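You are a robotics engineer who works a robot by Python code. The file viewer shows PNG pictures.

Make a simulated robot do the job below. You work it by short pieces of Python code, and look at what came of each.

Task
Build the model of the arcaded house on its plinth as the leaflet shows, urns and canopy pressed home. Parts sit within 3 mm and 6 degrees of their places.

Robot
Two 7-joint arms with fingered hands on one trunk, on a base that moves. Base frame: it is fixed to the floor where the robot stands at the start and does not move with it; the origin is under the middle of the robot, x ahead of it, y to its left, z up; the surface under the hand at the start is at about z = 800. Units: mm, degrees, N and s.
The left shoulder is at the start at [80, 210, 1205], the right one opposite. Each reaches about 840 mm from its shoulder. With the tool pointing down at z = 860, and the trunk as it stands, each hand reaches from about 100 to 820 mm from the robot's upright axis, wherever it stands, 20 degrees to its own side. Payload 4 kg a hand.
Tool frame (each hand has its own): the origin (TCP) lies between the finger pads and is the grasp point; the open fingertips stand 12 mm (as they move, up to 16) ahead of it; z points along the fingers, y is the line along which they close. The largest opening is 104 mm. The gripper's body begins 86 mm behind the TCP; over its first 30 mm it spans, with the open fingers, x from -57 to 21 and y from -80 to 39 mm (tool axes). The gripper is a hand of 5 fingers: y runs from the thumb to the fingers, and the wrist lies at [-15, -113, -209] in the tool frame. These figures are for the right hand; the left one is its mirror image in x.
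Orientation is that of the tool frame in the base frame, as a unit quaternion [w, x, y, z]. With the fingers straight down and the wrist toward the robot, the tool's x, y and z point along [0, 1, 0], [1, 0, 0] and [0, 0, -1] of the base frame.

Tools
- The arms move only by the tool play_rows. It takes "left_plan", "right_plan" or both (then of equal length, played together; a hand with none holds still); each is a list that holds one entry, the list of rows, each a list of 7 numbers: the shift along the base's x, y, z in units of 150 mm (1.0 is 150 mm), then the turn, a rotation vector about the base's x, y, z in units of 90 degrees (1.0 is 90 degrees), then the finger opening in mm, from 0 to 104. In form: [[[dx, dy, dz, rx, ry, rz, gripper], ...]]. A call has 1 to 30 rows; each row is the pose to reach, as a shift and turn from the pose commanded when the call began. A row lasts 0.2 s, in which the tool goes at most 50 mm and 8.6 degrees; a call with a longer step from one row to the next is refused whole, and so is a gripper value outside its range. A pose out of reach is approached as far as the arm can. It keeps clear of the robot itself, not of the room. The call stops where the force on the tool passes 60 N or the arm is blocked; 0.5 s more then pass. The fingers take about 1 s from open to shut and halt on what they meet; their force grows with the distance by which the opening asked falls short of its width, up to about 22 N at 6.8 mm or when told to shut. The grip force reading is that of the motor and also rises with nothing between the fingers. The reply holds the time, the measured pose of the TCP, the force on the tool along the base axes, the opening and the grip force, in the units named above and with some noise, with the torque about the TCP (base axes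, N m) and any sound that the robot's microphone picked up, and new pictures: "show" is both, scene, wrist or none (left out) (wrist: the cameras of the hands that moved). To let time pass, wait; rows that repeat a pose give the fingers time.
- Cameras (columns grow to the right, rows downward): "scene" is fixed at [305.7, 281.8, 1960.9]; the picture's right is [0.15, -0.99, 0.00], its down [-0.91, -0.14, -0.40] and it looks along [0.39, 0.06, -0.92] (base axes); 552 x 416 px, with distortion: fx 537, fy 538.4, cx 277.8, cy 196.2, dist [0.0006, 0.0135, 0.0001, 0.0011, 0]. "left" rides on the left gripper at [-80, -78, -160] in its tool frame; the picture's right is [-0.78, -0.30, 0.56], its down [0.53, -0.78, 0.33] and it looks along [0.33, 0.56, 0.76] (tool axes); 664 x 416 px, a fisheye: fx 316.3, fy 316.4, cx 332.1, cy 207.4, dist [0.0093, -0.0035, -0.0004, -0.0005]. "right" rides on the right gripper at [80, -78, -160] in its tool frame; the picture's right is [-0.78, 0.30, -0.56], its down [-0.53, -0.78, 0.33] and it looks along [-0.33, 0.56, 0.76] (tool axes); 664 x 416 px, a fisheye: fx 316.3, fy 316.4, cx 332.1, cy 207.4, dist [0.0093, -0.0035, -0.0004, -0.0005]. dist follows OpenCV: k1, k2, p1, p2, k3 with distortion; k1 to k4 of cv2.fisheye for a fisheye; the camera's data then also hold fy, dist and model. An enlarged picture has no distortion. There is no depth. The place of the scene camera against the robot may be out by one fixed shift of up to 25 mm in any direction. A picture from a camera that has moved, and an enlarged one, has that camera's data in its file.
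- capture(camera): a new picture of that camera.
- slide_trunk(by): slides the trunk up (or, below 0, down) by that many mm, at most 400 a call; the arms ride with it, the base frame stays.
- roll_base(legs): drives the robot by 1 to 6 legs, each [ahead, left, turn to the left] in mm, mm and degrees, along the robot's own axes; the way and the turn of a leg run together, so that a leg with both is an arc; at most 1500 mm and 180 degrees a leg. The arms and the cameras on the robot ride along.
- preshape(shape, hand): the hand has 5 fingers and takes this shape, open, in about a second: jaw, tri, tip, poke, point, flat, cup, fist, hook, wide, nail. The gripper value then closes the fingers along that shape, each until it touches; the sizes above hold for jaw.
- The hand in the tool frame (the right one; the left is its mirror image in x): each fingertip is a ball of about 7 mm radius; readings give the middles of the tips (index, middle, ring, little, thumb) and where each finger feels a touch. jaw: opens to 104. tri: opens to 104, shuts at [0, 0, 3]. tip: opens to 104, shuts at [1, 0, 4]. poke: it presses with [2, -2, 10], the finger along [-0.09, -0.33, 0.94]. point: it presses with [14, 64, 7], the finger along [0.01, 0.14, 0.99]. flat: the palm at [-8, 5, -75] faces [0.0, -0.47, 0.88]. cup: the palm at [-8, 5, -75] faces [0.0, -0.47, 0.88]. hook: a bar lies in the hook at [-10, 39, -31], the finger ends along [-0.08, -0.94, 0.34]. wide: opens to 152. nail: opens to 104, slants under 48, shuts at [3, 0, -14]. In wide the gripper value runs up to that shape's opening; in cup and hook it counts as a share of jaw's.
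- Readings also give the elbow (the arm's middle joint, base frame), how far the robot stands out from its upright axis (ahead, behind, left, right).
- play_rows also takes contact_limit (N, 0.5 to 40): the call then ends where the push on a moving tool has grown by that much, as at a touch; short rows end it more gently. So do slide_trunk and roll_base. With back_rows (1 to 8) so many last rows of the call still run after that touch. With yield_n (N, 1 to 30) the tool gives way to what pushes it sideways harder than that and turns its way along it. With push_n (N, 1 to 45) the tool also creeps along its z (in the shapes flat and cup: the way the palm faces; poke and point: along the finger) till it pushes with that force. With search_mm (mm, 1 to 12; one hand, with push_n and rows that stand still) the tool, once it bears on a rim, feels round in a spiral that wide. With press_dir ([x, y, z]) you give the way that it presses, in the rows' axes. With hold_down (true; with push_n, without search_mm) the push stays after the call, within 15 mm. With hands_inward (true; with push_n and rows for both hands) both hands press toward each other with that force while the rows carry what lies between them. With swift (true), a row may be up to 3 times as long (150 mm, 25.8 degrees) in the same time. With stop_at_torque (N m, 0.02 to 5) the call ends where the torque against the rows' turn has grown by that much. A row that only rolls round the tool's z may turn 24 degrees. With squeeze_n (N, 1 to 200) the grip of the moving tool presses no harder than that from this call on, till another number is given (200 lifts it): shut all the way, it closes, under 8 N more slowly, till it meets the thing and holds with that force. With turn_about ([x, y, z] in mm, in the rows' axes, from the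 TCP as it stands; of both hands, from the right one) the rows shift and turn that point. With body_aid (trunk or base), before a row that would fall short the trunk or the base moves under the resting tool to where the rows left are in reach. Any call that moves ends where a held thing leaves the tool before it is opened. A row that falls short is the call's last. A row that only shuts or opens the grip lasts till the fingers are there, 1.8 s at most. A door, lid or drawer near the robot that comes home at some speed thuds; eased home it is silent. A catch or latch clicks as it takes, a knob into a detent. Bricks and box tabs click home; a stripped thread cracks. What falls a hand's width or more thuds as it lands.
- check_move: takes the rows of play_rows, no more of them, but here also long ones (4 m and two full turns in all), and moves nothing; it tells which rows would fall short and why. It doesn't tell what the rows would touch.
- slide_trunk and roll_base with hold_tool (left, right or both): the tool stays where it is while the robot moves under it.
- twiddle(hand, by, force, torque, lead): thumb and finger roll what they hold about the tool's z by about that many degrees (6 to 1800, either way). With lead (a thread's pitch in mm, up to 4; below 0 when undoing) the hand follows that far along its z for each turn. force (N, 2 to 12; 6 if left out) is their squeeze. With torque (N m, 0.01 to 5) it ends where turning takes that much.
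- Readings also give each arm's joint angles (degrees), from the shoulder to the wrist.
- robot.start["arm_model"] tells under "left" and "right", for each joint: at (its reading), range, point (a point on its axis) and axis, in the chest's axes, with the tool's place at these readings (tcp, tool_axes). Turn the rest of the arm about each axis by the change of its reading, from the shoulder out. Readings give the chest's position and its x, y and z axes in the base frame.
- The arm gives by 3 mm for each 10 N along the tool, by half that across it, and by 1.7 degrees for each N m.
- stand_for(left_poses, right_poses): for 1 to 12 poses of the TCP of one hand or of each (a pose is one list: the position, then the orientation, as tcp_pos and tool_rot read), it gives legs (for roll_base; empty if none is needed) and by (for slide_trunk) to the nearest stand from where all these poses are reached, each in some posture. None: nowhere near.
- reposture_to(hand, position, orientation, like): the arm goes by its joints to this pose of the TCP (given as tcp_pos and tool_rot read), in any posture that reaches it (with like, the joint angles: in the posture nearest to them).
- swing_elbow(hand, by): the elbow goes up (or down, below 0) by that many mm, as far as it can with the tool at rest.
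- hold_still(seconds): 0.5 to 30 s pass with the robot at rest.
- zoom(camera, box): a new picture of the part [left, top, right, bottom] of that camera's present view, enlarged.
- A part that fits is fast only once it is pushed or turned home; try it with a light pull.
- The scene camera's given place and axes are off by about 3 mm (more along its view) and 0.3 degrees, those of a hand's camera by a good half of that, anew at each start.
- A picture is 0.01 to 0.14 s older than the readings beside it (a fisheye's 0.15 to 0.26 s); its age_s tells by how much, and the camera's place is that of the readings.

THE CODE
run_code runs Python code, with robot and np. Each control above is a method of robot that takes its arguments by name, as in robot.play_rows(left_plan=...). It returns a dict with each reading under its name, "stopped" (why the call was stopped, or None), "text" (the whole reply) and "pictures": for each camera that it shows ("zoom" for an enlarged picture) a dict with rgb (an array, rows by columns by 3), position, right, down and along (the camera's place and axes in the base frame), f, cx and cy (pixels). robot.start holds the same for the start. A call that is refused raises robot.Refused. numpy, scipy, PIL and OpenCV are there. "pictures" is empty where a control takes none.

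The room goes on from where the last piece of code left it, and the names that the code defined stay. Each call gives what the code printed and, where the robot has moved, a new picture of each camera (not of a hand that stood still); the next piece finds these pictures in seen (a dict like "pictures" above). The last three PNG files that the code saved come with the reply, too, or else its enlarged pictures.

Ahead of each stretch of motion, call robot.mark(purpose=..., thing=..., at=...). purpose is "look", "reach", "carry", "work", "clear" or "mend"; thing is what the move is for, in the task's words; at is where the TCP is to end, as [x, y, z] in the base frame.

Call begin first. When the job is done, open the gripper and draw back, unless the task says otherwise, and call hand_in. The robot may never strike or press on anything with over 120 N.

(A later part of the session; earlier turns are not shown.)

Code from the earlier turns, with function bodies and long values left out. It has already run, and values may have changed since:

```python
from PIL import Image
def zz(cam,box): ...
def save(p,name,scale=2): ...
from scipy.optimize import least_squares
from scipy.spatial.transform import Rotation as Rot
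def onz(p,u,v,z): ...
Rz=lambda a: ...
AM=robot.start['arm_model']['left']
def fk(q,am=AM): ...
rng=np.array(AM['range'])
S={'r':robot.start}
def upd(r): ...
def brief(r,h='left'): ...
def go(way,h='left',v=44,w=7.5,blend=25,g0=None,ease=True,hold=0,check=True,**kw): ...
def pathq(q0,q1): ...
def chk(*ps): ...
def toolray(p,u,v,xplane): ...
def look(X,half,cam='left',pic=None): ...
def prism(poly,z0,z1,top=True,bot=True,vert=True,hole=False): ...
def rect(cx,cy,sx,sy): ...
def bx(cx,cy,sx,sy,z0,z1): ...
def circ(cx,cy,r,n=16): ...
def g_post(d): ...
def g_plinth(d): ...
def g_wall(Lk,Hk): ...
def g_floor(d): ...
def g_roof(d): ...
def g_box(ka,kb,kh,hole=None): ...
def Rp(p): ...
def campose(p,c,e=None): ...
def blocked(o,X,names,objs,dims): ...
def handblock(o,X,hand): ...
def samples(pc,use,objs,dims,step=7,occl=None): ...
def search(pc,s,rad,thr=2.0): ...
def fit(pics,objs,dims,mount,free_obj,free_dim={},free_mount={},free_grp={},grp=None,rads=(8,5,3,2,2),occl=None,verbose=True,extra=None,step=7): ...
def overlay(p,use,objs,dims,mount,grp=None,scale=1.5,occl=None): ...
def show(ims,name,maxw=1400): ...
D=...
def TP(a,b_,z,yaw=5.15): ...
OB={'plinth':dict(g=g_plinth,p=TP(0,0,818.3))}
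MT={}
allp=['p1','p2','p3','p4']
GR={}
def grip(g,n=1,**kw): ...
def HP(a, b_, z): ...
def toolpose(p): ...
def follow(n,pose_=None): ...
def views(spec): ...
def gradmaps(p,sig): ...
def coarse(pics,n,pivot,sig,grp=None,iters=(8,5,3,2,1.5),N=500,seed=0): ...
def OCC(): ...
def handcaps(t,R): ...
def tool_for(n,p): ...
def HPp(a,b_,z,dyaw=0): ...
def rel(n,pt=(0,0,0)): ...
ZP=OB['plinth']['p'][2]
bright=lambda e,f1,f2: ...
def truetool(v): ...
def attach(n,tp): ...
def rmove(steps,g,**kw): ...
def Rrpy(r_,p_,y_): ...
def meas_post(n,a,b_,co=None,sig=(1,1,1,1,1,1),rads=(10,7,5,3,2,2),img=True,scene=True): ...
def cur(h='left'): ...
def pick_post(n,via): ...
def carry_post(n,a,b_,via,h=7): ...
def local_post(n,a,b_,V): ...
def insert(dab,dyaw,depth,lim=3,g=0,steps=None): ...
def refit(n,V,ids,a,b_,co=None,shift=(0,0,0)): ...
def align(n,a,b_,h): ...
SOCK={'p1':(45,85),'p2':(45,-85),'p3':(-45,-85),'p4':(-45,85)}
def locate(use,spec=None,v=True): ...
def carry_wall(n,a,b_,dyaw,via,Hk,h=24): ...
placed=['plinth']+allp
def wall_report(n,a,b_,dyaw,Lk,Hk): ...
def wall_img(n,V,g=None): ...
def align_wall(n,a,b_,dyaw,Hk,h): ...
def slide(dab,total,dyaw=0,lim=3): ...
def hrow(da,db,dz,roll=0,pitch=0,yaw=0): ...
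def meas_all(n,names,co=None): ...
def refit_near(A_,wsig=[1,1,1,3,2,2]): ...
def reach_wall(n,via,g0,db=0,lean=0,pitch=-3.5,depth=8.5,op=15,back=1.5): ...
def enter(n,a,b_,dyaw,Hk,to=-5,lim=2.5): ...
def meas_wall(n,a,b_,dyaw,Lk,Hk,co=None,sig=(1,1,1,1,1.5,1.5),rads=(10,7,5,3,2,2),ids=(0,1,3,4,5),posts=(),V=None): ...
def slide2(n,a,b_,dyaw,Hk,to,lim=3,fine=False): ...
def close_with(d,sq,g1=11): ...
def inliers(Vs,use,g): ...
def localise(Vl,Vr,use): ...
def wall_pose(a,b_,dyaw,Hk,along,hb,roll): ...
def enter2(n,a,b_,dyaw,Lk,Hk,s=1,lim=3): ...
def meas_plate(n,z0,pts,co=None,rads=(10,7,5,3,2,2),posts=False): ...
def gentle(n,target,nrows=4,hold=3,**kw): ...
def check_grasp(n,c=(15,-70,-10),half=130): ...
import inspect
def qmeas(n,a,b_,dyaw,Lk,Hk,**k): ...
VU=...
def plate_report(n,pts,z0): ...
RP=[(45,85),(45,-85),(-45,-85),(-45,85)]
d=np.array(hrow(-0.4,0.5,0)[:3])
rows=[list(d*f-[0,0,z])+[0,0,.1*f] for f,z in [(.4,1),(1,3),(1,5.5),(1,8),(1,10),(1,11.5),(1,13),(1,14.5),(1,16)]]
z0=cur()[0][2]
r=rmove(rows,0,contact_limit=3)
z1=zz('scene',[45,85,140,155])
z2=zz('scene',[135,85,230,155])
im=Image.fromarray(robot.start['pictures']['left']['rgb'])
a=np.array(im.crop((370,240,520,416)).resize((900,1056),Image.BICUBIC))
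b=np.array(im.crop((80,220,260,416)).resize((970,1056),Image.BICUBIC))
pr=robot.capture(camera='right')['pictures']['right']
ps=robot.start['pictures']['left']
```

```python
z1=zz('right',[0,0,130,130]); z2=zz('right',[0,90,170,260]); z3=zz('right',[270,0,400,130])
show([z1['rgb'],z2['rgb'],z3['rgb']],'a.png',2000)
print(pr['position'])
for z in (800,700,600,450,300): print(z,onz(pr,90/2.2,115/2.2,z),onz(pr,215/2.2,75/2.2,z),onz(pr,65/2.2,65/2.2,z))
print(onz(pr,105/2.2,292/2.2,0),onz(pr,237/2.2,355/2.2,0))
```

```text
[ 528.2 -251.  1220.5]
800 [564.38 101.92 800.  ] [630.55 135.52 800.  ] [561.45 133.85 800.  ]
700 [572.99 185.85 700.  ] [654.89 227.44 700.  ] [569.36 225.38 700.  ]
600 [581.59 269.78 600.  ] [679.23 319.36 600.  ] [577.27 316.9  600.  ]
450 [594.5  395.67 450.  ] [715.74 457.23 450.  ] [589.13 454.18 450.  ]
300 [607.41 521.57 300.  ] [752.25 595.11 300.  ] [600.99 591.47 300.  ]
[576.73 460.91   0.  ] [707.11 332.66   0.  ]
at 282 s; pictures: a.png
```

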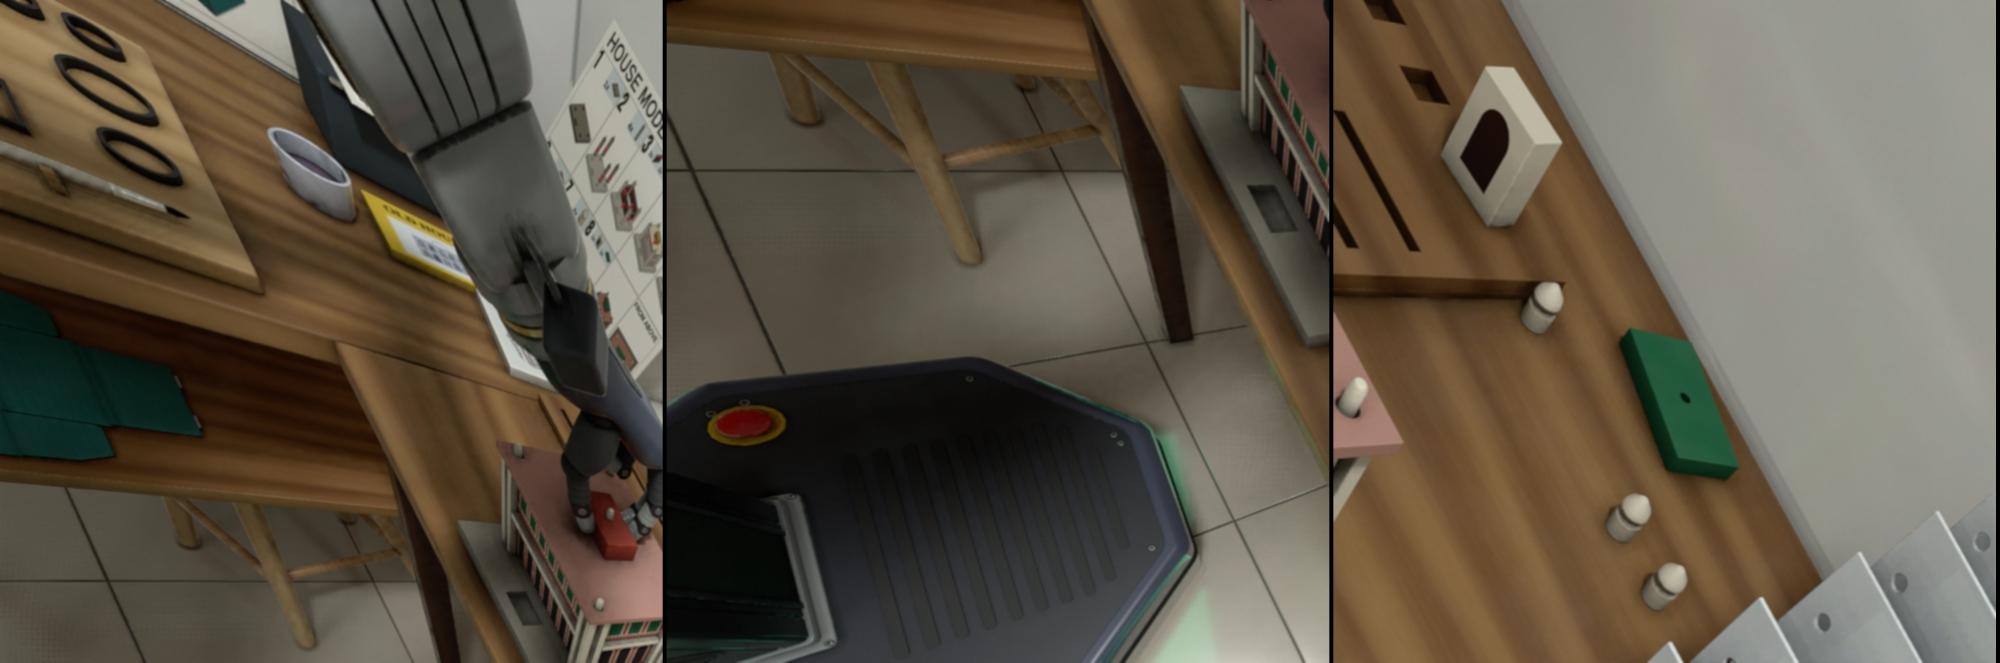

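```python
def lathe(prof,n=24,rings=None):
    E=[];th=np.arange(n+1)*2*np.pi/n; P=np.array(prof,float); m=len(P)
    def nrm(j,a):
        dr,dz=P[j+1]-P[j]; v=np.array([dz*np.cos(a),dz*np.sin(a),-dr]); return v/np.linalg.norm(v)
    pt=lambda j,a: np.array([P[j,0]*np.cos(a),P[j,0]*np.sin(a),P[j,1]])
    for i in range(n):
        am=(th[i]+th[i+1])/2
        for j in range(1,m-1):
            if rings is None or j in rings: E.append(np.array([pt(j,th[i]),pt(j,th[i+1]),nrm(j-1,am),nrm(j,am)]))
        for j in range(m-1):
            if abs(P[j+1,1]-P[j,1])>1: E.append(np.array([pt(j,th[i]),pt(j+1,th[i]),nrm(j,th[i]-np.pi/n),nrm(j,am)]))
    return E
_uc={}
def g_urn(d):
    k=tuple(d[x] for x in('ur','uh','ur1','uz1','ur2','uz2','ur3','uz3'))
    if k not in _uc:
        if len(_uc)>60: _uc.clear()
        r,h,r1,z1,r2,z2,r3,z3=k
        E=lathe([(0,0),(r,0),(r,h),(5,h),(r1,z1),(r2,z2),(r3,z3),(0,z3)],rings=(1,2,4,5,6))
        B=[]
        for rr,a,b_ in((r,0,h),(r2,z1,z2),(5,h,z1),((r2+r3)/2,z2,(z2+z3)/2)):
            for an in(22,45,68): B.append(bx(0,0,2*rr*np.cos(np.radians(an))*.97,2*rr*np.sin(np.radians(an))*.97,a,b_))
        _uc[k]=(E,B)
    return _uc[k]
def ukeep(e,f1,f2):
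    if f1*f2<0: return True
    return abs(e[0,2]-D['uh'])<.05 and abs(e[1,2]-D['uh'])<.05 and np.hypot(*e[0,:2])>6.5 and min(f1,f2)>.1
D.update(ur=8,uh=12,ur1=8,uz1=17.5,ur2=7,uz2=20.5,ur3=1.7,uz3=26)
ZT=799.74
for n_,xy in(('u1',(993,157)),('u2',(984,30)),('u3',(986,-9.5))):
    OB[n_]=dict(p=np.array([*xy,ZT,0,0,0.]),g=g_urn,keep=ukeep)
OB['canopy']=dict(p=np.array([1068,104,ZT+10,0,0,-8.]),g=g_box('ca','cb','ch',hole='cr'))
def ov(v,use,s=1): return overlay(v,use,OB,D,MT,GR,scale=s)
show([ov(VU[0],['u1']),ov(VU[1],['u2','u3']),ov(VU[3],['canopy'])],'a.png',1900)
```

```text
at 282 s; pictures: a.png
```

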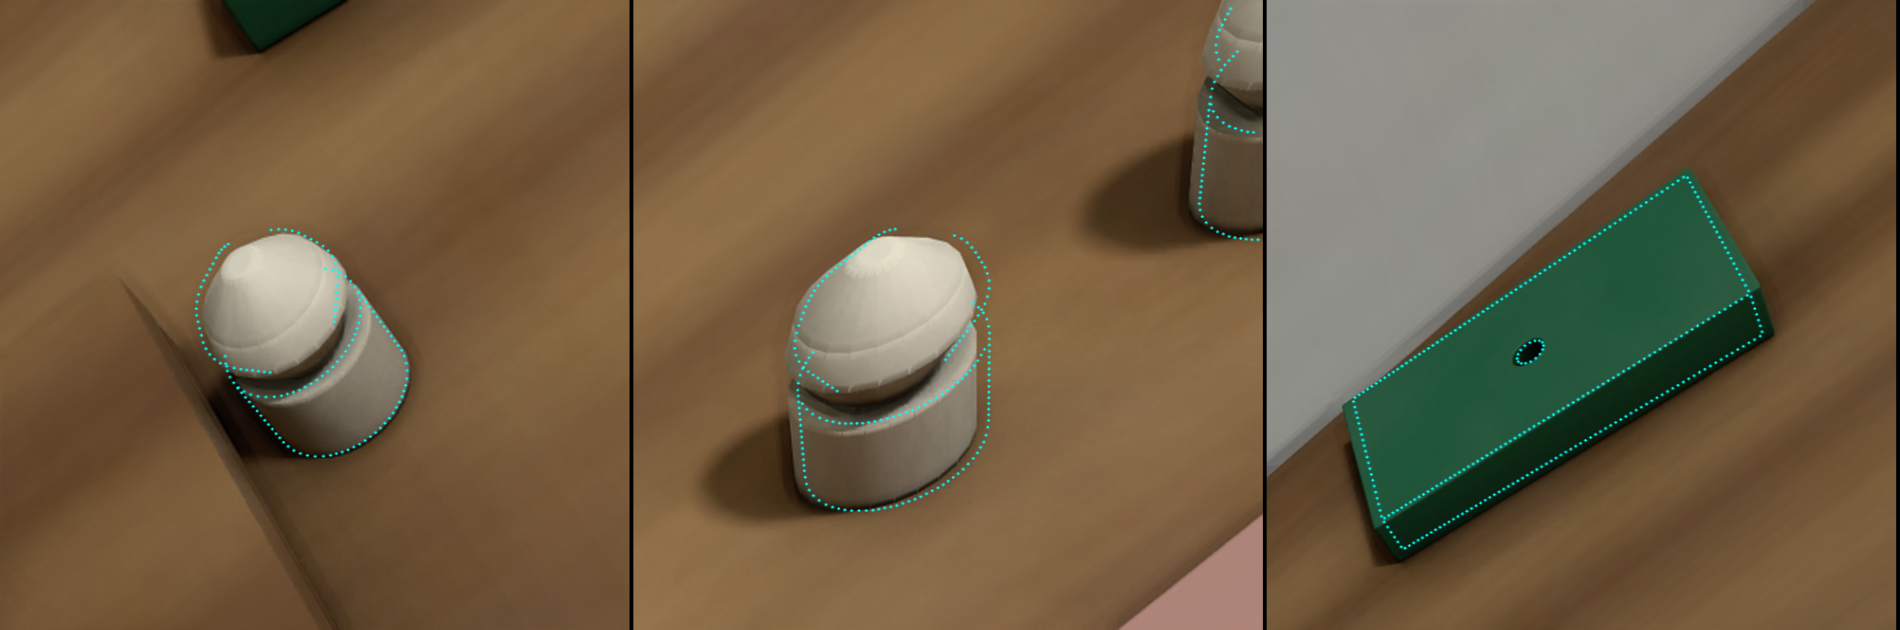

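```python
OB['roof']['p'][2]=ZP+108.3; 
if 'roof' not in placed: placed.append('roof')
U3=['u1','u2','u3']; cU=lambda n: OB[n]['p'][:3]+[0,0,12]
V,tp=views([('left',cU(n),20) for n in U3]+[('left',OB['canopy']['p'][:3],36),('left',HP(0,-85,928),105),('left',HP(-45,30,928),130)]
 +[('right',cU(n),16) for n in U3]+[('right',OB['canopy']['p'][:3],26),('right',HP(0,0,880),85),('right',OB['porch']['p'][:3]-[0,0,25],24)]
 +[('scene',cU(n),14) for n in U3]+[('scene',OB['canopy']['p'][:3],26),('scene',OB['porch']['p'][:3]-[0,0,25],22)])
localise(V[4:6],[V[10]],placed)
L=[(VU[i],[U3[i]]) for i in range(3)]+[(V[i],[U3[i]]) for i in range(3)]+[(V[6+i],[U3[i]]) for i in range(3)]+[(V[12+i],[U3[i]]) for i in range(3)]
L+=[(v,['canopy']) for v in (VU[3],V[3],V[9],V[15])]+[(V[11],['porch']),(V[16],['porch']),(VU[6],['porch']),(V[4],placed),(V[10],placed)]
fo={n:[2,2,0,0,0,0] for n in U3}; fo['canopy']=[2,2,1,0,0,2]; fo['porch']=[2,2,1,0,0,2]
fg={g:[1.5,1.5,1.5,.15,.15,.15] for g in (VU[0]['grp'],V[0]['grp'],V[6]['grp'])}
fit(L,OB,D,MT,fo,free_grp=fg,grp=GR,rads=(16,10,6),step=12)
fit(L,OB,D,MT,fo,free_grp=fg,free_dim={k:1 for k in('ur','uh','ur1','uz1','ur2','uz2','uz3','ca','cb','ch','cr')},grp=GR,rads=(8,5,4),step=12)
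show([ov(VU[0],['u1']),ov(V[1],['u2','u3']),ov(V[6],['u1']),ov(V[13],['u2'],1.2)],'a.png',1900)
show([ov(VU[3],['canopy']),ov(V[9],['canopy']),ov(V[11],['porch'])],'b.png',1900)
```

```text
fit n 2186 found 0.92 med 0.89 px
   u1 [992.93 156.11 799.74   0.     0.     0.  ] sd [0.06 0.05]
   u2 [984.47  29.85 799.74   0.     0.     0.  ] sd [0.05 0.04]
   u3 [986.76 -10.11 799.74   0.     0.     0.  ] sd [0.05 0.04]
   canopy [1063.48  102.38  813.34    0.      0.     -7.09] sd [0.13 0.07 0.13 0.1 ]
   porch [981.54 222.82 865.24   0.     0.    12.35] sd [0.1  0.06 0.13 0.21]
   grp left_75 [-2.   -1.   -1.14  0.01  0.28  0.45]
   grp left_86 [-0.35 -0.87  0.75  0.09 -0.08 -0.02]
   grp right_86 [-0.16  1.8   0.05  0.05 -0.03  0.08]
fit n 2217 found 0.98 med 0.34 px
   u1 [993.15 156.09 799.74   0.     0.     0.  ] sd [0.06 0.05]
   u2 [984.7   29.84 799.74   0.     0.     0.  ] sd [0.05 0.04]
   u3 [987.05 -10.19 799.74   0.     0.     0.  ] sd [0.06 0.04]
   canopy [1066.85  103.46  811.35    0.      0.     -7.29] sd [0.1  0.05 0.1  0.06]
   porch [981.55 222.77 865.14   0.     0.    12.35] sd [0.1  0.06 0.13 0.22]
   grp left_75 [-0.94  0.48 -0.44  0.35  0.1   0.36]
   grp left_86 [-0.22 -0.79  0.85  0.11 -0.08 -0.01]
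   grp right_86 [-0.4   1.74 -0.09  0.05  0.01  0.06]
   {'ur': 7.98, 'uh': 11.68, 'ur1': 7.98, 'uz1': 16.15, 'ur2': 6.97, 'uz2': 20.1, 'uz3': 25.3, 'ca': 45.78, 'cb': 83.76, 'ch': 11.64, 'cr': 3.41}
at 282 s; pictures: a.png, b.png
```

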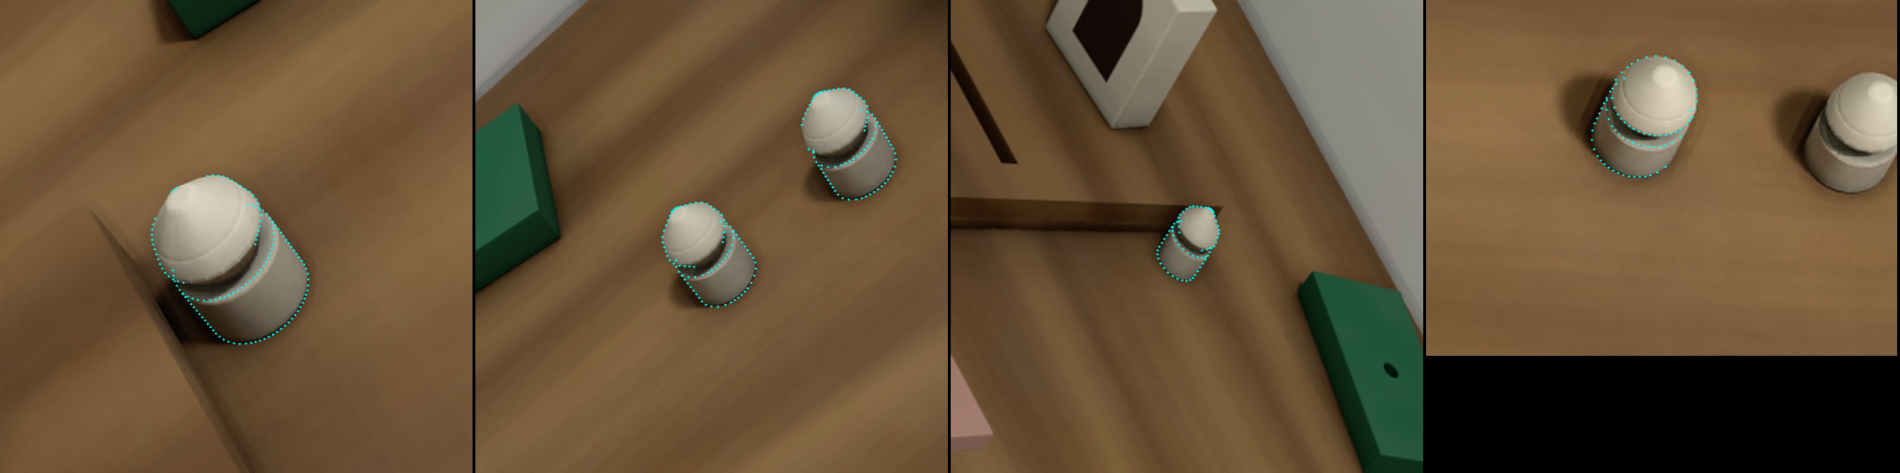

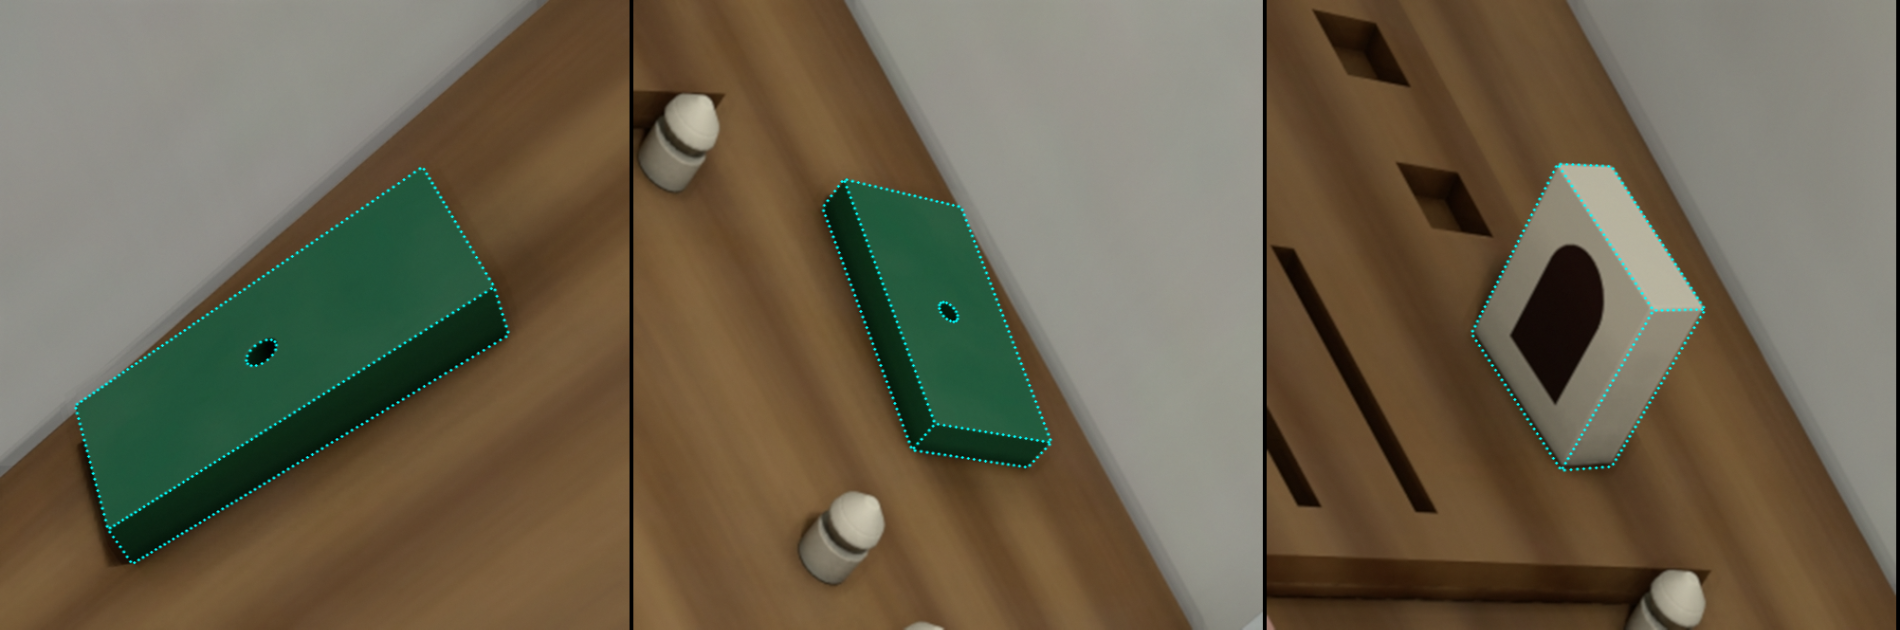

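```python
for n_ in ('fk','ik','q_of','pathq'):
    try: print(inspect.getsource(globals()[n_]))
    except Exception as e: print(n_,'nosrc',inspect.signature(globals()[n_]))
print([ (j['range']) for j in (AM['left']['joints'] if 'joints' in AM['left'] else [])] if isinstance(AM,dict) and 'left' in AM else type(AM))
print(robot.start['arm_model']['left'].keys() if isinstance(robot.start['arm_model']['left'],dict) else '')
print({k:v for k,v in S['r'].items() if k not in('pictures','text')})
pc=campose(V[11],MT['right'],GR[V[11]['grp']]); s_=664/630
for u,v in((1708-1266,570),(0,553)): 
    X=onz(pc,u*s_,v*s_,812); print(X, Rz(-5.17)@(X-OB['u1']['p'][:3]))
```

```text
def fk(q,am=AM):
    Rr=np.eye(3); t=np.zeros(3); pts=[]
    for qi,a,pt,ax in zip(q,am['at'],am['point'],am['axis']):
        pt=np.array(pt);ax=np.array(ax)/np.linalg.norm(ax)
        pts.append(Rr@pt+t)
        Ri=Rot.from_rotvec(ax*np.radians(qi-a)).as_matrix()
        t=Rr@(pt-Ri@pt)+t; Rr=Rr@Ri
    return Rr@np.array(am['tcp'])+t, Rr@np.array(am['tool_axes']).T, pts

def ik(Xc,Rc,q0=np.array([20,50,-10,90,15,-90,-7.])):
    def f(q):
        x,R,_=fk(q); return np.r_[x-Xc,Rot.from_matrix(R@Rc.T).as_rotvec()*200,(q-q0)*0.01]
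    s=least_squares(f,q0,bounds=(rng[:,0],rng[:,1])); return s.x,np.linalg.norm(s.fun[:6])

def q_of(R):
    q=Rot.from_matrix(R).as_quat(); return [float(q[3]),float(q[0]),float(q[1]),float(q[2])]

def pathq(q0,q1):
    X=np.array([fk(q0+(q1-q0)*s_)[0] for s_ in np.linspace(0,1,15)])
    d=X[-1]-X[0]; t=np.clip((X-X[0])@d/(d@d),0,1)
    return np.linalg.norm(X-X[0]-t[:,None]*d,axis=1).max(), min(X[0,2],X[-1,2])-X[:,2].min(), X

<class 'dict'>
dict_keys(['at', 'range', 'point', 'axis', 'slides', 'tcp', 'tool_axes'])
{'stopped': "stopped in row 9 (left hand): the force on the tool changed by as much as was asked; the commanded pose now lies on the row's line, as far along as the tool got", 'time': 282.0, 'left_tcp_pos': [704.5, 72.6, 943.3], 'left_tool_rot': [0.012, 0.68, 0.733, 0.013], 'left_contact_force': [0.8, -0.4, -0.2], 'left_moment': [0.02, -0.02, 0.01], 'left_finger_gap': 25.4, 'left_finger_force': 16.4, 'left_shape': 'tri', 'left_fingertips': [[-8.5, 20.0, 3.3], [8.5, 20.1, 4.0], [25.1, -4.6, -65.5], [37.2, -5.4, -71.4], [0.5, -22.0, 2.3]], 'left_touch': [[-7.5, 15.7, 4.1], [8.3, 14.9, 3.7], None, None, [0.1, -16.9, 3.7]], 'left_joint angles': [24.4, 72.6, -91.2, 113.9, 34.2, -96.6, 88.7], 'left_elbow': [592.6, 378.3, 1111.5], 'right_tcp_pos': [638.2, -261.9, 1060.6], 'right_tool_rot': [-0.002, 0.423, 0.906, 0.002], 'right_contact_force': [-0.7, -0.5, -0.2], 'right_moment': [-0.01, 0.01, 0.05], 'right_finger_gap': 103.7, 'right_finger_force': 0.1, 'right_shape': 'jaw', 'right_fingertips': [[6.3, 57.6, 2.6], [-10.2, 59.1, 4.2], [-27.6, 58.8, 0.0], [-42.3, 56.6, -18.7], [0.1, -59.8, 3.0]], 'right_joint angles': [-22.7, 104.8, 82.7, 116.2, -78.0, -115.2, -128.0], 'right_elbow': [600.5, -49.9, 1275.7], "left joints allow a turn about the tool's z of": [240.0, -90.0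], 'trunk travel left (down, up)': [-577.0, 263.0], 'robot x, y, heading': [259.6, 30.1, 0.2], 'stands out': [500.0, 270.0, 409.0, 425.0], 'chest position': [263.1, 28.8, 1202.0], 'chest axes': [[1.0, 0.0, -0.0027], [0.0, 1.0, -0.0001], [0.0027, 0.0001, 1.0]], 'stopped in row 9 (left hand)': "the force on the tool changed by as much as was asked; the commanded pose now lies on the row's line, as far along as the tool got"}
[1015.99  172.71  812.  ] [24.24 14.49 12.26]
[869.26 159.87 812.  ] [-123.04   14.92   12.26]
at 282 s; pictures: none, as the robot has not moved
```

```python
print(rng.tolist())
qc=np.array([24.4,72.6,-91.2,113.9,34.2,-96.6,88.7]); print(fk(qc)[0]+[263.1,28.8,1202])
def margin(X,R,bx_,by_,bz=1202,q0=qc):
    Xc=np.array(X)-[bx_+3.5,by_-1.4,bz]
    def f(q):
        x,Rr,_=fk(q); m=np.minimum(q-rng[:,0],rng[:,1]-q)
        return np.r_[x-Xc,Rot.from_matrix(Rr@R.T).as_rotvec()*200,(q-q0)*0.002,np.maximum(0,20-m)*.02]
    s=least_squares(f,q0,bounds=(rng[:,0],rng[:,1])); q=s.x
    return q,np.linalg.norm(s.fun[:6]),np.minimum(q-rng[:,0],rng[:,1]-q)
TG={'u3':([987,-10,812],-8),'u2':([985,30,812],-8),'u1':([993,156,812],-8),'can':([1067,103,811],-7),'porch':([982,223,855],12),
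'p1':(HP(45,85,955),-8),'p2':(HP(45,-85,955),-8),'p3':(HP(-45,-85,955),-8),'p4':(HP(-45,85,955),-8),'p4b':(HP(-45,85,955),-45),'canp':(HP(0,0,980),5),'pslot':(HP(-69,0,856),5),'pslotH':(HP(-80,0,960),5)}
for b_ in((300,30,1202),(330,30,1202),(330,0,1202),(360,0,1202),(330,30,1260)):
    print(b_)
    for k,(X,yw) in TG.items():
        q,e,m=margin(X,Rrpy(0,-2.5,yw),*b_); print('   ',k,np.round(q),'err %.1f'%e,'minmargin %.0f j%d'%(m.min(),m.argmin()+1))
```

```text
[[-107.0, 107.0], [-66.0, 124.0], [-147.0, 147.0], [2.0, 147.0], [-164.0, 164.0], [-115.0, 115.0], [-172.0, 172.0]]
[702.3   70.24 945.59]
(300, 30, 1202)
    u3 [ -6.  69. -86.  33.  45. -44.  49.] err 0.0 minmargin 31 j4
    u2 [  2.  68. -88.  41.  44. -44.  49.] err 0.0 minmargin 39 j4
    u1 [ 21.  67. -89.  49.  49. -41.  35.] err 0.0 minmargin 47 j4
    can [-10.  71. -61.   2.  55. -32.   8.] err 5.2 minmargin 0 j4
    porch [ 28.  70. -90.  60.  40. -55.  58.] err 0.0 minmargin 54 j2
    p1 [ 53.  76. -94. 124.  41. -77.  66.] err 0.0 minmargin 23 j4
    p2 [ 13.  75. -88. 105.  37. -90.  81.] err 0.0 minmargin 25 j6
    p3 [  6.  85. -97. 117.  44. -96. 103.] err 0.0 minmargin 19 j6
    p4 [  54.   77. -102.  141.   34.  -86.   80.] err 0.0 minmargin 6 j4
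    p4b [ 73.  77. -98. 134.  62. -56.  20.] err 0.0 minmargin 13 j4
    canp [ 22.  91. -95. 122.  50. -96. 105.] err 0.0 minmargin 19 j6
    pslot [  13.   76. -121.  122.   28.  -96.  127.] err 0.0 minmargin 19 j6
    pslotH [   8.  101. -107.  132.   56.  -96.  131.] err 0.0 minmargin 15 j4
(330, 30, 1202)
    u3 [ -1.  68. -90.  45.  40. -48.  57.] err 0.0 minmargin 43 j4
    u2 [  7.  67. -91.  52.  39. -48.  56.] err 0.0 minmargin 50 j4
    u1 [ 26.  67. -94.  59.  45. -42.  43.] err 0.0 minmargin 53 j3
    can [  2.  68. -79.  25.  54. -38.  26.] err 0.0 minmargin 23 j4
    porch [ 33.  70. -92.  69.  37. -58.  62.] err 0.0 minmargin 54 j2
    p1 [ 55.  76. -97. 130.  39. -79.  70.] err 0.0 minmargin 17 j4
    p2 [ 12.  74. -89. 110.  36. -94.  85.] err 0.0 minmargin 21 j6
    p3 [   1.   90. -101.  120.   48.  -96.  113.] err 0.0 minmargin 19 j6
    p4 [  53.   77. -106.  146.   31.  -89.   86.] err 0.0 minmargin 1 j4
    p4b [  75.   84. -104.  140.   59.  -49.   28.] err 0.0 minmargin 7 j4
    canp [ 19.  96. -98. 127.  54. -96. 114.] err 0.0 minmargin 19 j6
    pslot [   3.   82. -127.  125.   34.  -96.  141.] err 0.0 minmargin 19 j6
    pslotH [   1.  104. -109.  135.   61.  -97.  141.] err 0.0 minmargin 12 j4
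(330, 0, 1202)
    u3 [  5.  67. -91.  50.  40. -48.  56.] err 0.0 minmargin 48 j4
    u2 [ 12.  67. -93.  55.  40. -47.  54.] err 0.0 minmargin 53 j4
    u1 [ 30.  67. -94.  60.  47. -41.  39.] err 0.0 minmargin 53 j3
    can [  6.  68. -79.  28.  55. -37.  24.] err 0.0 minmargin 26 j4
    porch [ 37.  70. -93.  69.  39. -56.  59.] err 0.0 minmargin 54 j2
    p1 [ 63.  78. -97. 130.  41. -73.  64.] err 0.0 minmargin 17 j4
    p2 [ 19.  74. -90. 114.  36. -92.  83.] err 0.0 minmargin 23 j6
    p3 [   8.   89. -101.  126.   46.  -96.  112.] err 0.0 minmargin 19 j6
    p4 [  74.   49. -102.  147.   23.  -95.   51.] err 1.6 minmargin 0 j4
    p4b [  87.   77. -101.  139.   67.  -54.   10.] err 0.0 minmargin 8 j4
    canp [ 27.  93. -97. 131.  51. -96. 109.] err 0.0 minmargin 16 j4
    pslot [  13.   78. -129.  129.   25.  -98.  135.] err 0.0 minmargin 17 j6
    pslotH [   8.  104. -110.  140.   57.  -96.  140.] err 0.0 minmargin 7 j4
(360, 0, 1202)
    u3 [  9.  67. -94.  59.  36. -51.  63.] err 0.0 minmargin 53 j3
    u2 [ 16.  66. -95.  64.  36. -50.  61.] err 0.0 minmargin 52 j3
    u1 [ 35.  67. -99.  69.  43. -43.  46.] err 0.0 minmargin 48 j3
    can [ 14.  67. -87.  42.  50. -40.  35.] err 0.0 minmargin 40 j4
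    porch [ 42.  70. -95.  78.  36. -58.  63.] err 0.0 minmargin 52 j3
    p1 [  66.   79. -100.  136.   39.  -74.   68.] err 0.0 minmargin 11 j4
    p2 [ 17.  76. -93. 119.  37. -95.  90.] err 0.0 minmargin 20 j6
    p3 [   2.   95. -105.  129.   51.  -96.  122.] err 0.0 minmargin 18 j4
    p4 [ 107.    3. -121.  147.   -2. -111.    6.] err 23.3 minmargin 0 j4
    p4b [  84.  104. -114.  144.   58.  -28.   30.] err 0.0 minmargin 3 j4
    canp [  23.   99. -100.  135.   54.  -96.  119.] err 0.0 minmargin 12 j4
    pslot [   3.   80. -133.  132.   30. -100.  148.] err 0.0 minmargin 14 j3
    pslotH [  -2.  106. -112.  143.   63.  -98.  151.] err 0.0 minmargin 4 j4
(330, 30, 1260)
    u3 [ -6.  63. -91.  34.  39. -40.  58.] err 0.0 minmargin 32 j4
    u2 [  3.  63. -94.  42.  38. -40.  58.] err 0.0 minmargin 40 j4
    u1 [ 22.  63. -98.  50.  44. -34.  45.] err 0.0 minmargin 48 j4
    can [-10.  65. -67.   2.  59. -27.  10.] err 0.0 minmargin 0 j4
    porch [ 31.  65. -97.  62.  33. -51.  66.] err 0.0 minmargin 50 j3
    p1 [  55.   76. -111.  126.   27.  -70.   78.] err 0.0 minmargin 21 j4
    p2 [ 13.  68. -97. 107.  28. -88.  88.] err 0.0 minmargin 27 j6
    p3 [   3.   77. -107.  117.   33.  -96.  111.] err 0.0 minmargin 19 j6
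    p4 [  52.   76. -126.  140.   13.  -81.   95.] err 0.0 minmargin 7 j4
    p4b [  65.   94. -127.  135.   27.  -32.   58.] err 0.0 minmargin 12 j4
    canp [  19.   83. -107.  124.   39.  -96.  114.] err 0.0 minmargin 19 j6
    pslot [  14.   61. -129.  117.   13.  -98.  127.] err 0.0 minmargin 17 j6
    pslotH [  -2.   93. -122.  131.   47.  -96.  145.] err 0.0 minmargin 16 j4
at 282 s; pictures: none, as the robot has not moved
```

```python
v=list(np.array(hrow(-0.2,0.9,0)[:3])/150)
robot.mark(purpose='clear',thing='roof',at=[705,74,1000])
r=upd(robot.play_rows(left_plan=[[v+[0,0,0,0],v+[0,0,0,42],v+[0,0,0,42]]])); brief(r)
t,R=cur()
r=go([(t+[0,0,28],R,42),(t+[25,-5,58],Rrpy(0,-2.5,-6),36)],g0=42,blend=14,v=30)
robot.mark(purpose='reach',thing='urns',at=[987,-10,817])
r=upd(robot.roll_base(legs=[[66,10,0]])); print(r['stopped'],r['robot x, y, heading'],r['left_tcp_pos'],r['right_tcp_pos'],r['right_elbow'],r['stands out'])
```

```text
t 283.9 stop None | rpy [ 0.01 -1.87  4.3 ] | tcp_pos=[704.8, 74.2, 943.9] contact_force=[-0.6, -0.2, 0.0] moment=[0.02, -0.02, -0.01] finger_gap=40.9 finger_force=0.1 joint angles=[24.8, 72.5, -91.3, 114.1, 34.2, -96.5, 88.6]
t 285.2 stop None | rpy [-0.13 -2.2  -6.  ] | tcp_pos=[729.5, 67.6, 1000.6] contact_force=[0.1, 0.5, 0.0] moment=[0.0, 0.05, 0.0] finger_gap=36.5 finger_force=0.1 joint angles=[26.7, 79.4, -81.4, 111.9, 44.8, -91.4, 73.2]
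None [328.8, 39.5, 0.3] [797.4, 78.3, 1001.5] [707.1, -252.4, 1061.3] [668.1, -37.1, 1276.3] [531.0, 270.0, 427.0, 425.0]
at 287 s; pictures: scene, right, left
```

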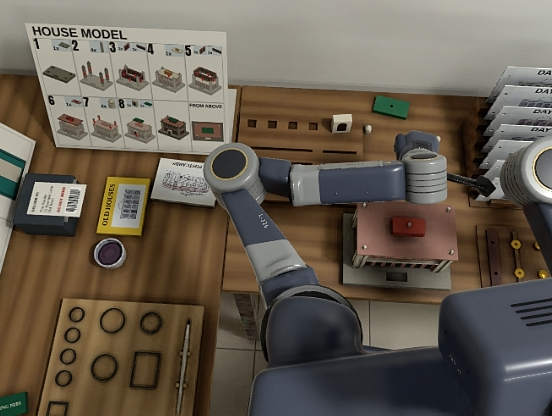

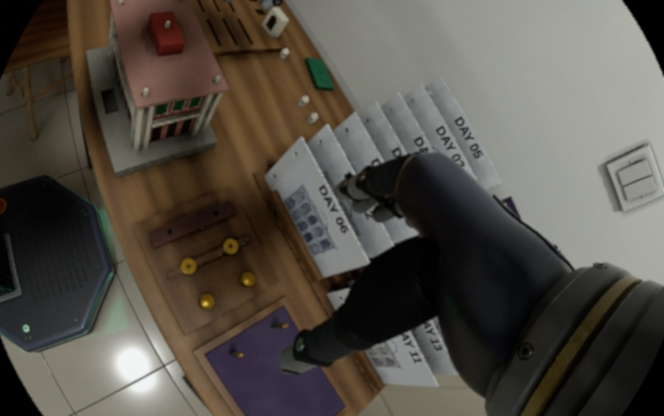

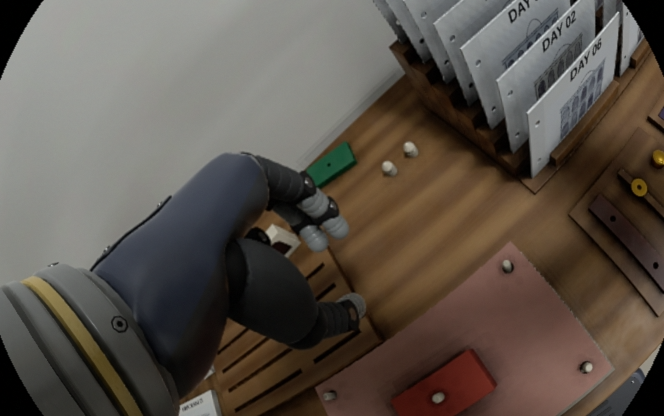

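```python
r=upd(robot.hold_still(seconds=0.5))
def g_peg(hk):
    def g(d):
        k=('peg',d['pr'],d[hk])
        if k not in _uc:
            r_,h=d['pr'],d[hk]; _uc[k]=(lathe([(0,0),(r_,0),(r_,h-1.2),(r_-1,h),(0,h)],n=20,rings=(2,3)),[bx(0,0,4.2,4.2,0,h-.5)])
        return _uc[k]
    return g
D.update(pr=3.0,ph=11,ph0=10)
pkeep=lambda e,f1,f2: f1*f2<0
ZR=ZP+108.4
PG={'g1':(45,85),'g2':(45,-85),'g3':(-45,-85),'g4':(-45,85)}
for k,ab in PG.items(): OB[k]=dict(p=np.r_[HP(*ab,ZR),0,0,0],g=g_peg('ph'),keep=pkeep)
OB['g0']=dict(p=np.r_[HP(0,0,ZR+20),0,0,0],g=g_peg('ph0'),keep=pkeep)
# the posts' own peg boxes would hide these: shorten them
_gp=g_post
def g_post2(d):
    E,B=_gp(d); return E,[b for i,b in enumerate(B) if i!=1]
for pn in allp: OB[pn]['g']=g_post2; OB[pn]['p'][:]=HPp(*SOCK[pn],ZP-10+D['pL'])
GK=['g1','g2','g3','g4','g0']; cG=lambda k: OB[k]['p'][:3]+[0,0,5]
V,tp=views([('left',cG(k),18) for k in GK if k!='g4']+[('left',HP(0,-30,928),150)]+[('right',cG(k),14) for k in GK]+[('right',HP(0,0,880),95)]+[('scene',cG(k),12) for k in GK]+[('scene',HP(0,0,880),62),('left',[990,30,810],90)])
print([v['rgb'].shape for v in V])
localise([],[V[10]],[x for x in placed if x!='roof'])
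GR[V[0]['grp']]=np.zeros(6)
fit([(V[10],placed),(V[16],placed),(V[4],['roof','plinth']),(V[17],U3+['canopy'])],OB,D,MT,{'roof':[1,1,.3,.1,.1,.5]},free_grp={V[0]['grp']:[2,2,2,.15,.15,.15],V[5]['grp']:[1,1,1,.1,.1,.1]},grp=GR,rads=(10,6,4,2),step=12)
print(rel('roof'))
L=[(v,[k]) for v,k in zip(V[:4],['g1','g2','g3','g0'])]+[(v,[k]) for v,k in zip(V[5:10],GK)]+[(v,[k]) for v,k in zip(V[11:16],GK)]
fit(L,OB,D,MT,{k:[1,1,0,0,0,0] for k in GK},free_dim={'pr':.2,'ph':1,'ph0':1},grp=GR,rads=(14,8,5,3),step=8)
for k in GK: print(k,rel(k)[0])
show([ov(v,u,.55) for v,u in L[:4]],'a.png',1900); show([ov(v,u,.55) for v,u in L[4:9]],'b.png',1900); show([ov(V[4],placed),ov(V[10],placed),ov(V[16],placed,1.4)],'c.png',1900)
```

```text
[(664, 664, 3), (664, 664, 3), (664, 664, 3), (664, 664, 3), (664, 664, 3), (664, 664, 3), (664, 664, 3), (664, 664, 3), (664, 664, 3), (664, 664, 3), (664, 664, 3), (417, 552, 3), (417, 552, 3), (417, 552, 3), (417, 552, 3), (417, 552, 3), (417, 552, 3), (664, 664, 3)]
fit n 1231 found 0.95 med 0.30 px
   roof [702.93  72.24 928.07   0.03  -0.03   4.84] sd [0.09 0.11 0.16 0.07 0.08 0.05]
   grp left_87 [-1.3  -0.29 -0.36  0.15 -0.07 -0.13]
   grp right_87 [-0.85  0.25  0.14 -0.01  0.03  0.1 ]
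(array([ -0.02,  -0.31, 108.33]), array([ 0.03, -0.03, -0.33]))
fit n 263 found 0.91 med 0.49 px
   g1 [740.25 161.65 928.14   0.     0.     0.  ] sd [0.04 0.06]
   g2 [755.94  -8.3  928.14   0.     0.     0.  ] sd [0.05 0.05]
   g3 [665.47 -16.49 928.14   0.     0.     0.  ] sd [0.03 0.03]
   g4 [650.46 153.26 928.14   0.     0.     0.  ] sd [0.04 0.07]
   g0 [703.1   72.3  948.14   0.     0.     0.  ] sd [0.03 0.05]
   {'pr': 2.99, 'ph': 9.8, 'ph0': 9.1}
g1 [ 45.2   85.37 108.4 ]
g2 [ 45.51 -85.3  108.4 ]
g3 [-45.33 -85.3  108.4 ]
g4 [-44.97  85.11 108.4 ]
g0 [  0.16  -0.27 128.4 ]
at 287 s; pictures: scene, a.png, b.png, c.png
```

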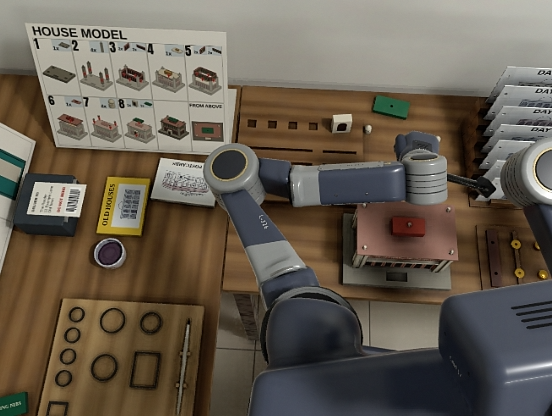

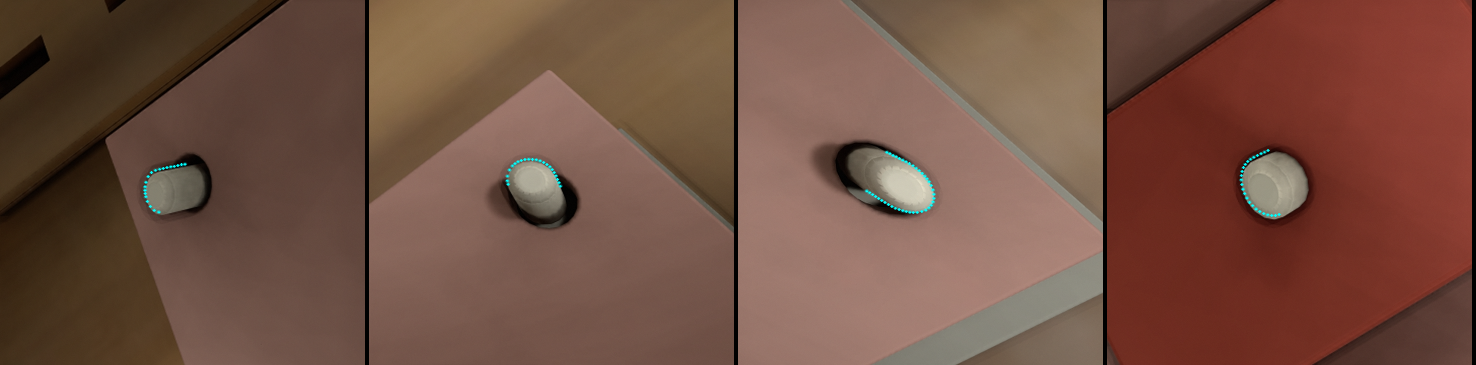

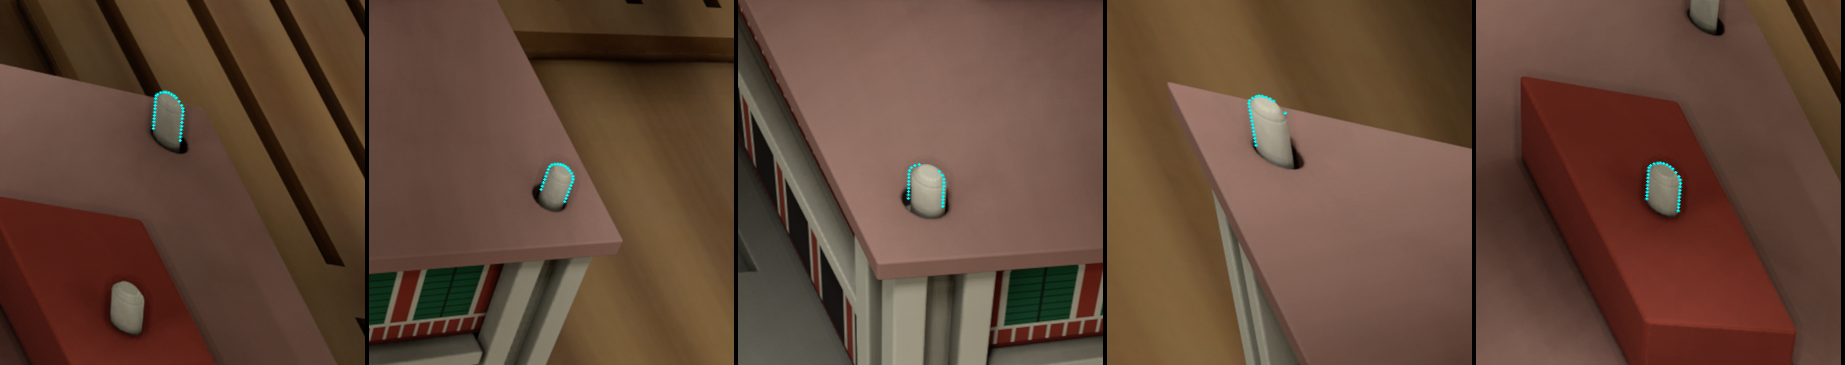

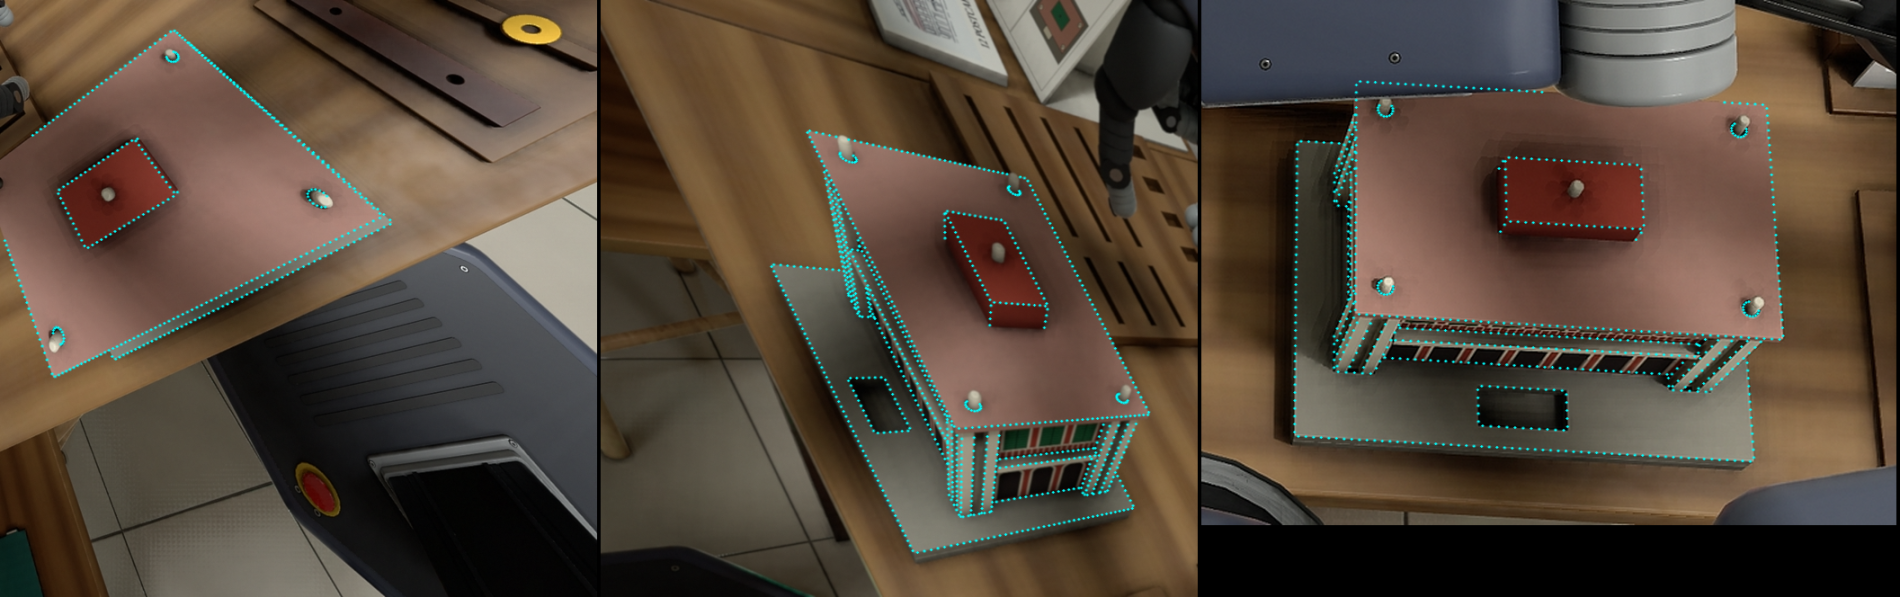

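```python
UR=np.array([0.2,0.3,3.2])
def Rurn(yaw): return Rrpy(0,-2.5,yaw)
def reach_urn(n,via,g0,yaw,op=29,h=14,off=(0,0,0),stop=0):
    Rg=Rurn(yaw); tg=OB[n]['p'][:3]+[0,0,h]-Rg@UR+off
    robot.mark(purpose='reach',thing='urn',at=list(tg))
    w=[(v,(Rv if Rv is not None else Rg),g) for v,Rv,g in via]+[(tg+[0,0,62],Rg,op),(tg+[0,0,30],Rg,op)]+([] if stop else [(tg,Rg,op)])
    return go(w,g0=g0,blend=16,v=38,hold=2)
def check_urn(n,h=14,others=()):
    V,tp=views([('left',OB[n]['p'][:3]+[0,0,13],38),('left',OB[n]['p'][:3]+[30,0,13],110)])
    g=V[0]['grp']; GR[g]=np.zeros(6)
    # the urn stands on the table: solve the camera's offset from the urn and its neighbours
    best=None
    for d in [(0,0,0),(2,0,0),(-2,0,0),(0,2,0),(0,-2,0)]:
        GR[g]=np.r_[d,0,0,0.].astype(float)
        fit([(V[0],[n]),(V[1],list(others))],OB,D,MT,{},free_grp={g:[2.5,2.5,1.5,.1,.1,.1]},grp=GR,rads=(24,12,6,3),verbose=False,step=9)
        sc=inliers([V[0]],[n],GR[g])
        if best is None or sc>best[0]*1.02: best=(sc,GR[g].copy())
    GR[g]=best[1]; S['tp']=truetool(V[0]); S['tpt']=S['r']['time']; t,R=S['tp']
    e=OB[n]['p'][:3]+[0,0,h]-(t+R@UR); print('grp',GR[g],'needed shift',e,'in tool',R.T@e)
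    show([ov(V[0],[n]),ov(V[1],[n]+list(others))],'a.png'); return e,V
r=reach_urn('u3',[(np.array([915,35,965.]),Rurn(-26),31)],36,-35)
e,V=check_urn('u3',others=('u2','canopy'))
```

```text
t 290.0 stop None | rpy [ -0.05  -2.56 -34.82] | tcp_pos=[986.0, -9.7, 817.3] contact_force=[0.1, -0.3, 0.3] moment=[-0.01, -0.01, 0.0] finger_gap=30.4 finger_force=0.0 joint angles=[2.0, 66.0, -80.8, 42.3, 61.1, -38.8, 9.2]
grp [-0.04 -1.07  1.   -0.01  0.01  0.  ] needed shift [-1.69  1.08 -0.1 ] in tool [-0.08 -2.01  0.01]
at 290 s; pictures: scene, left, a.png
```

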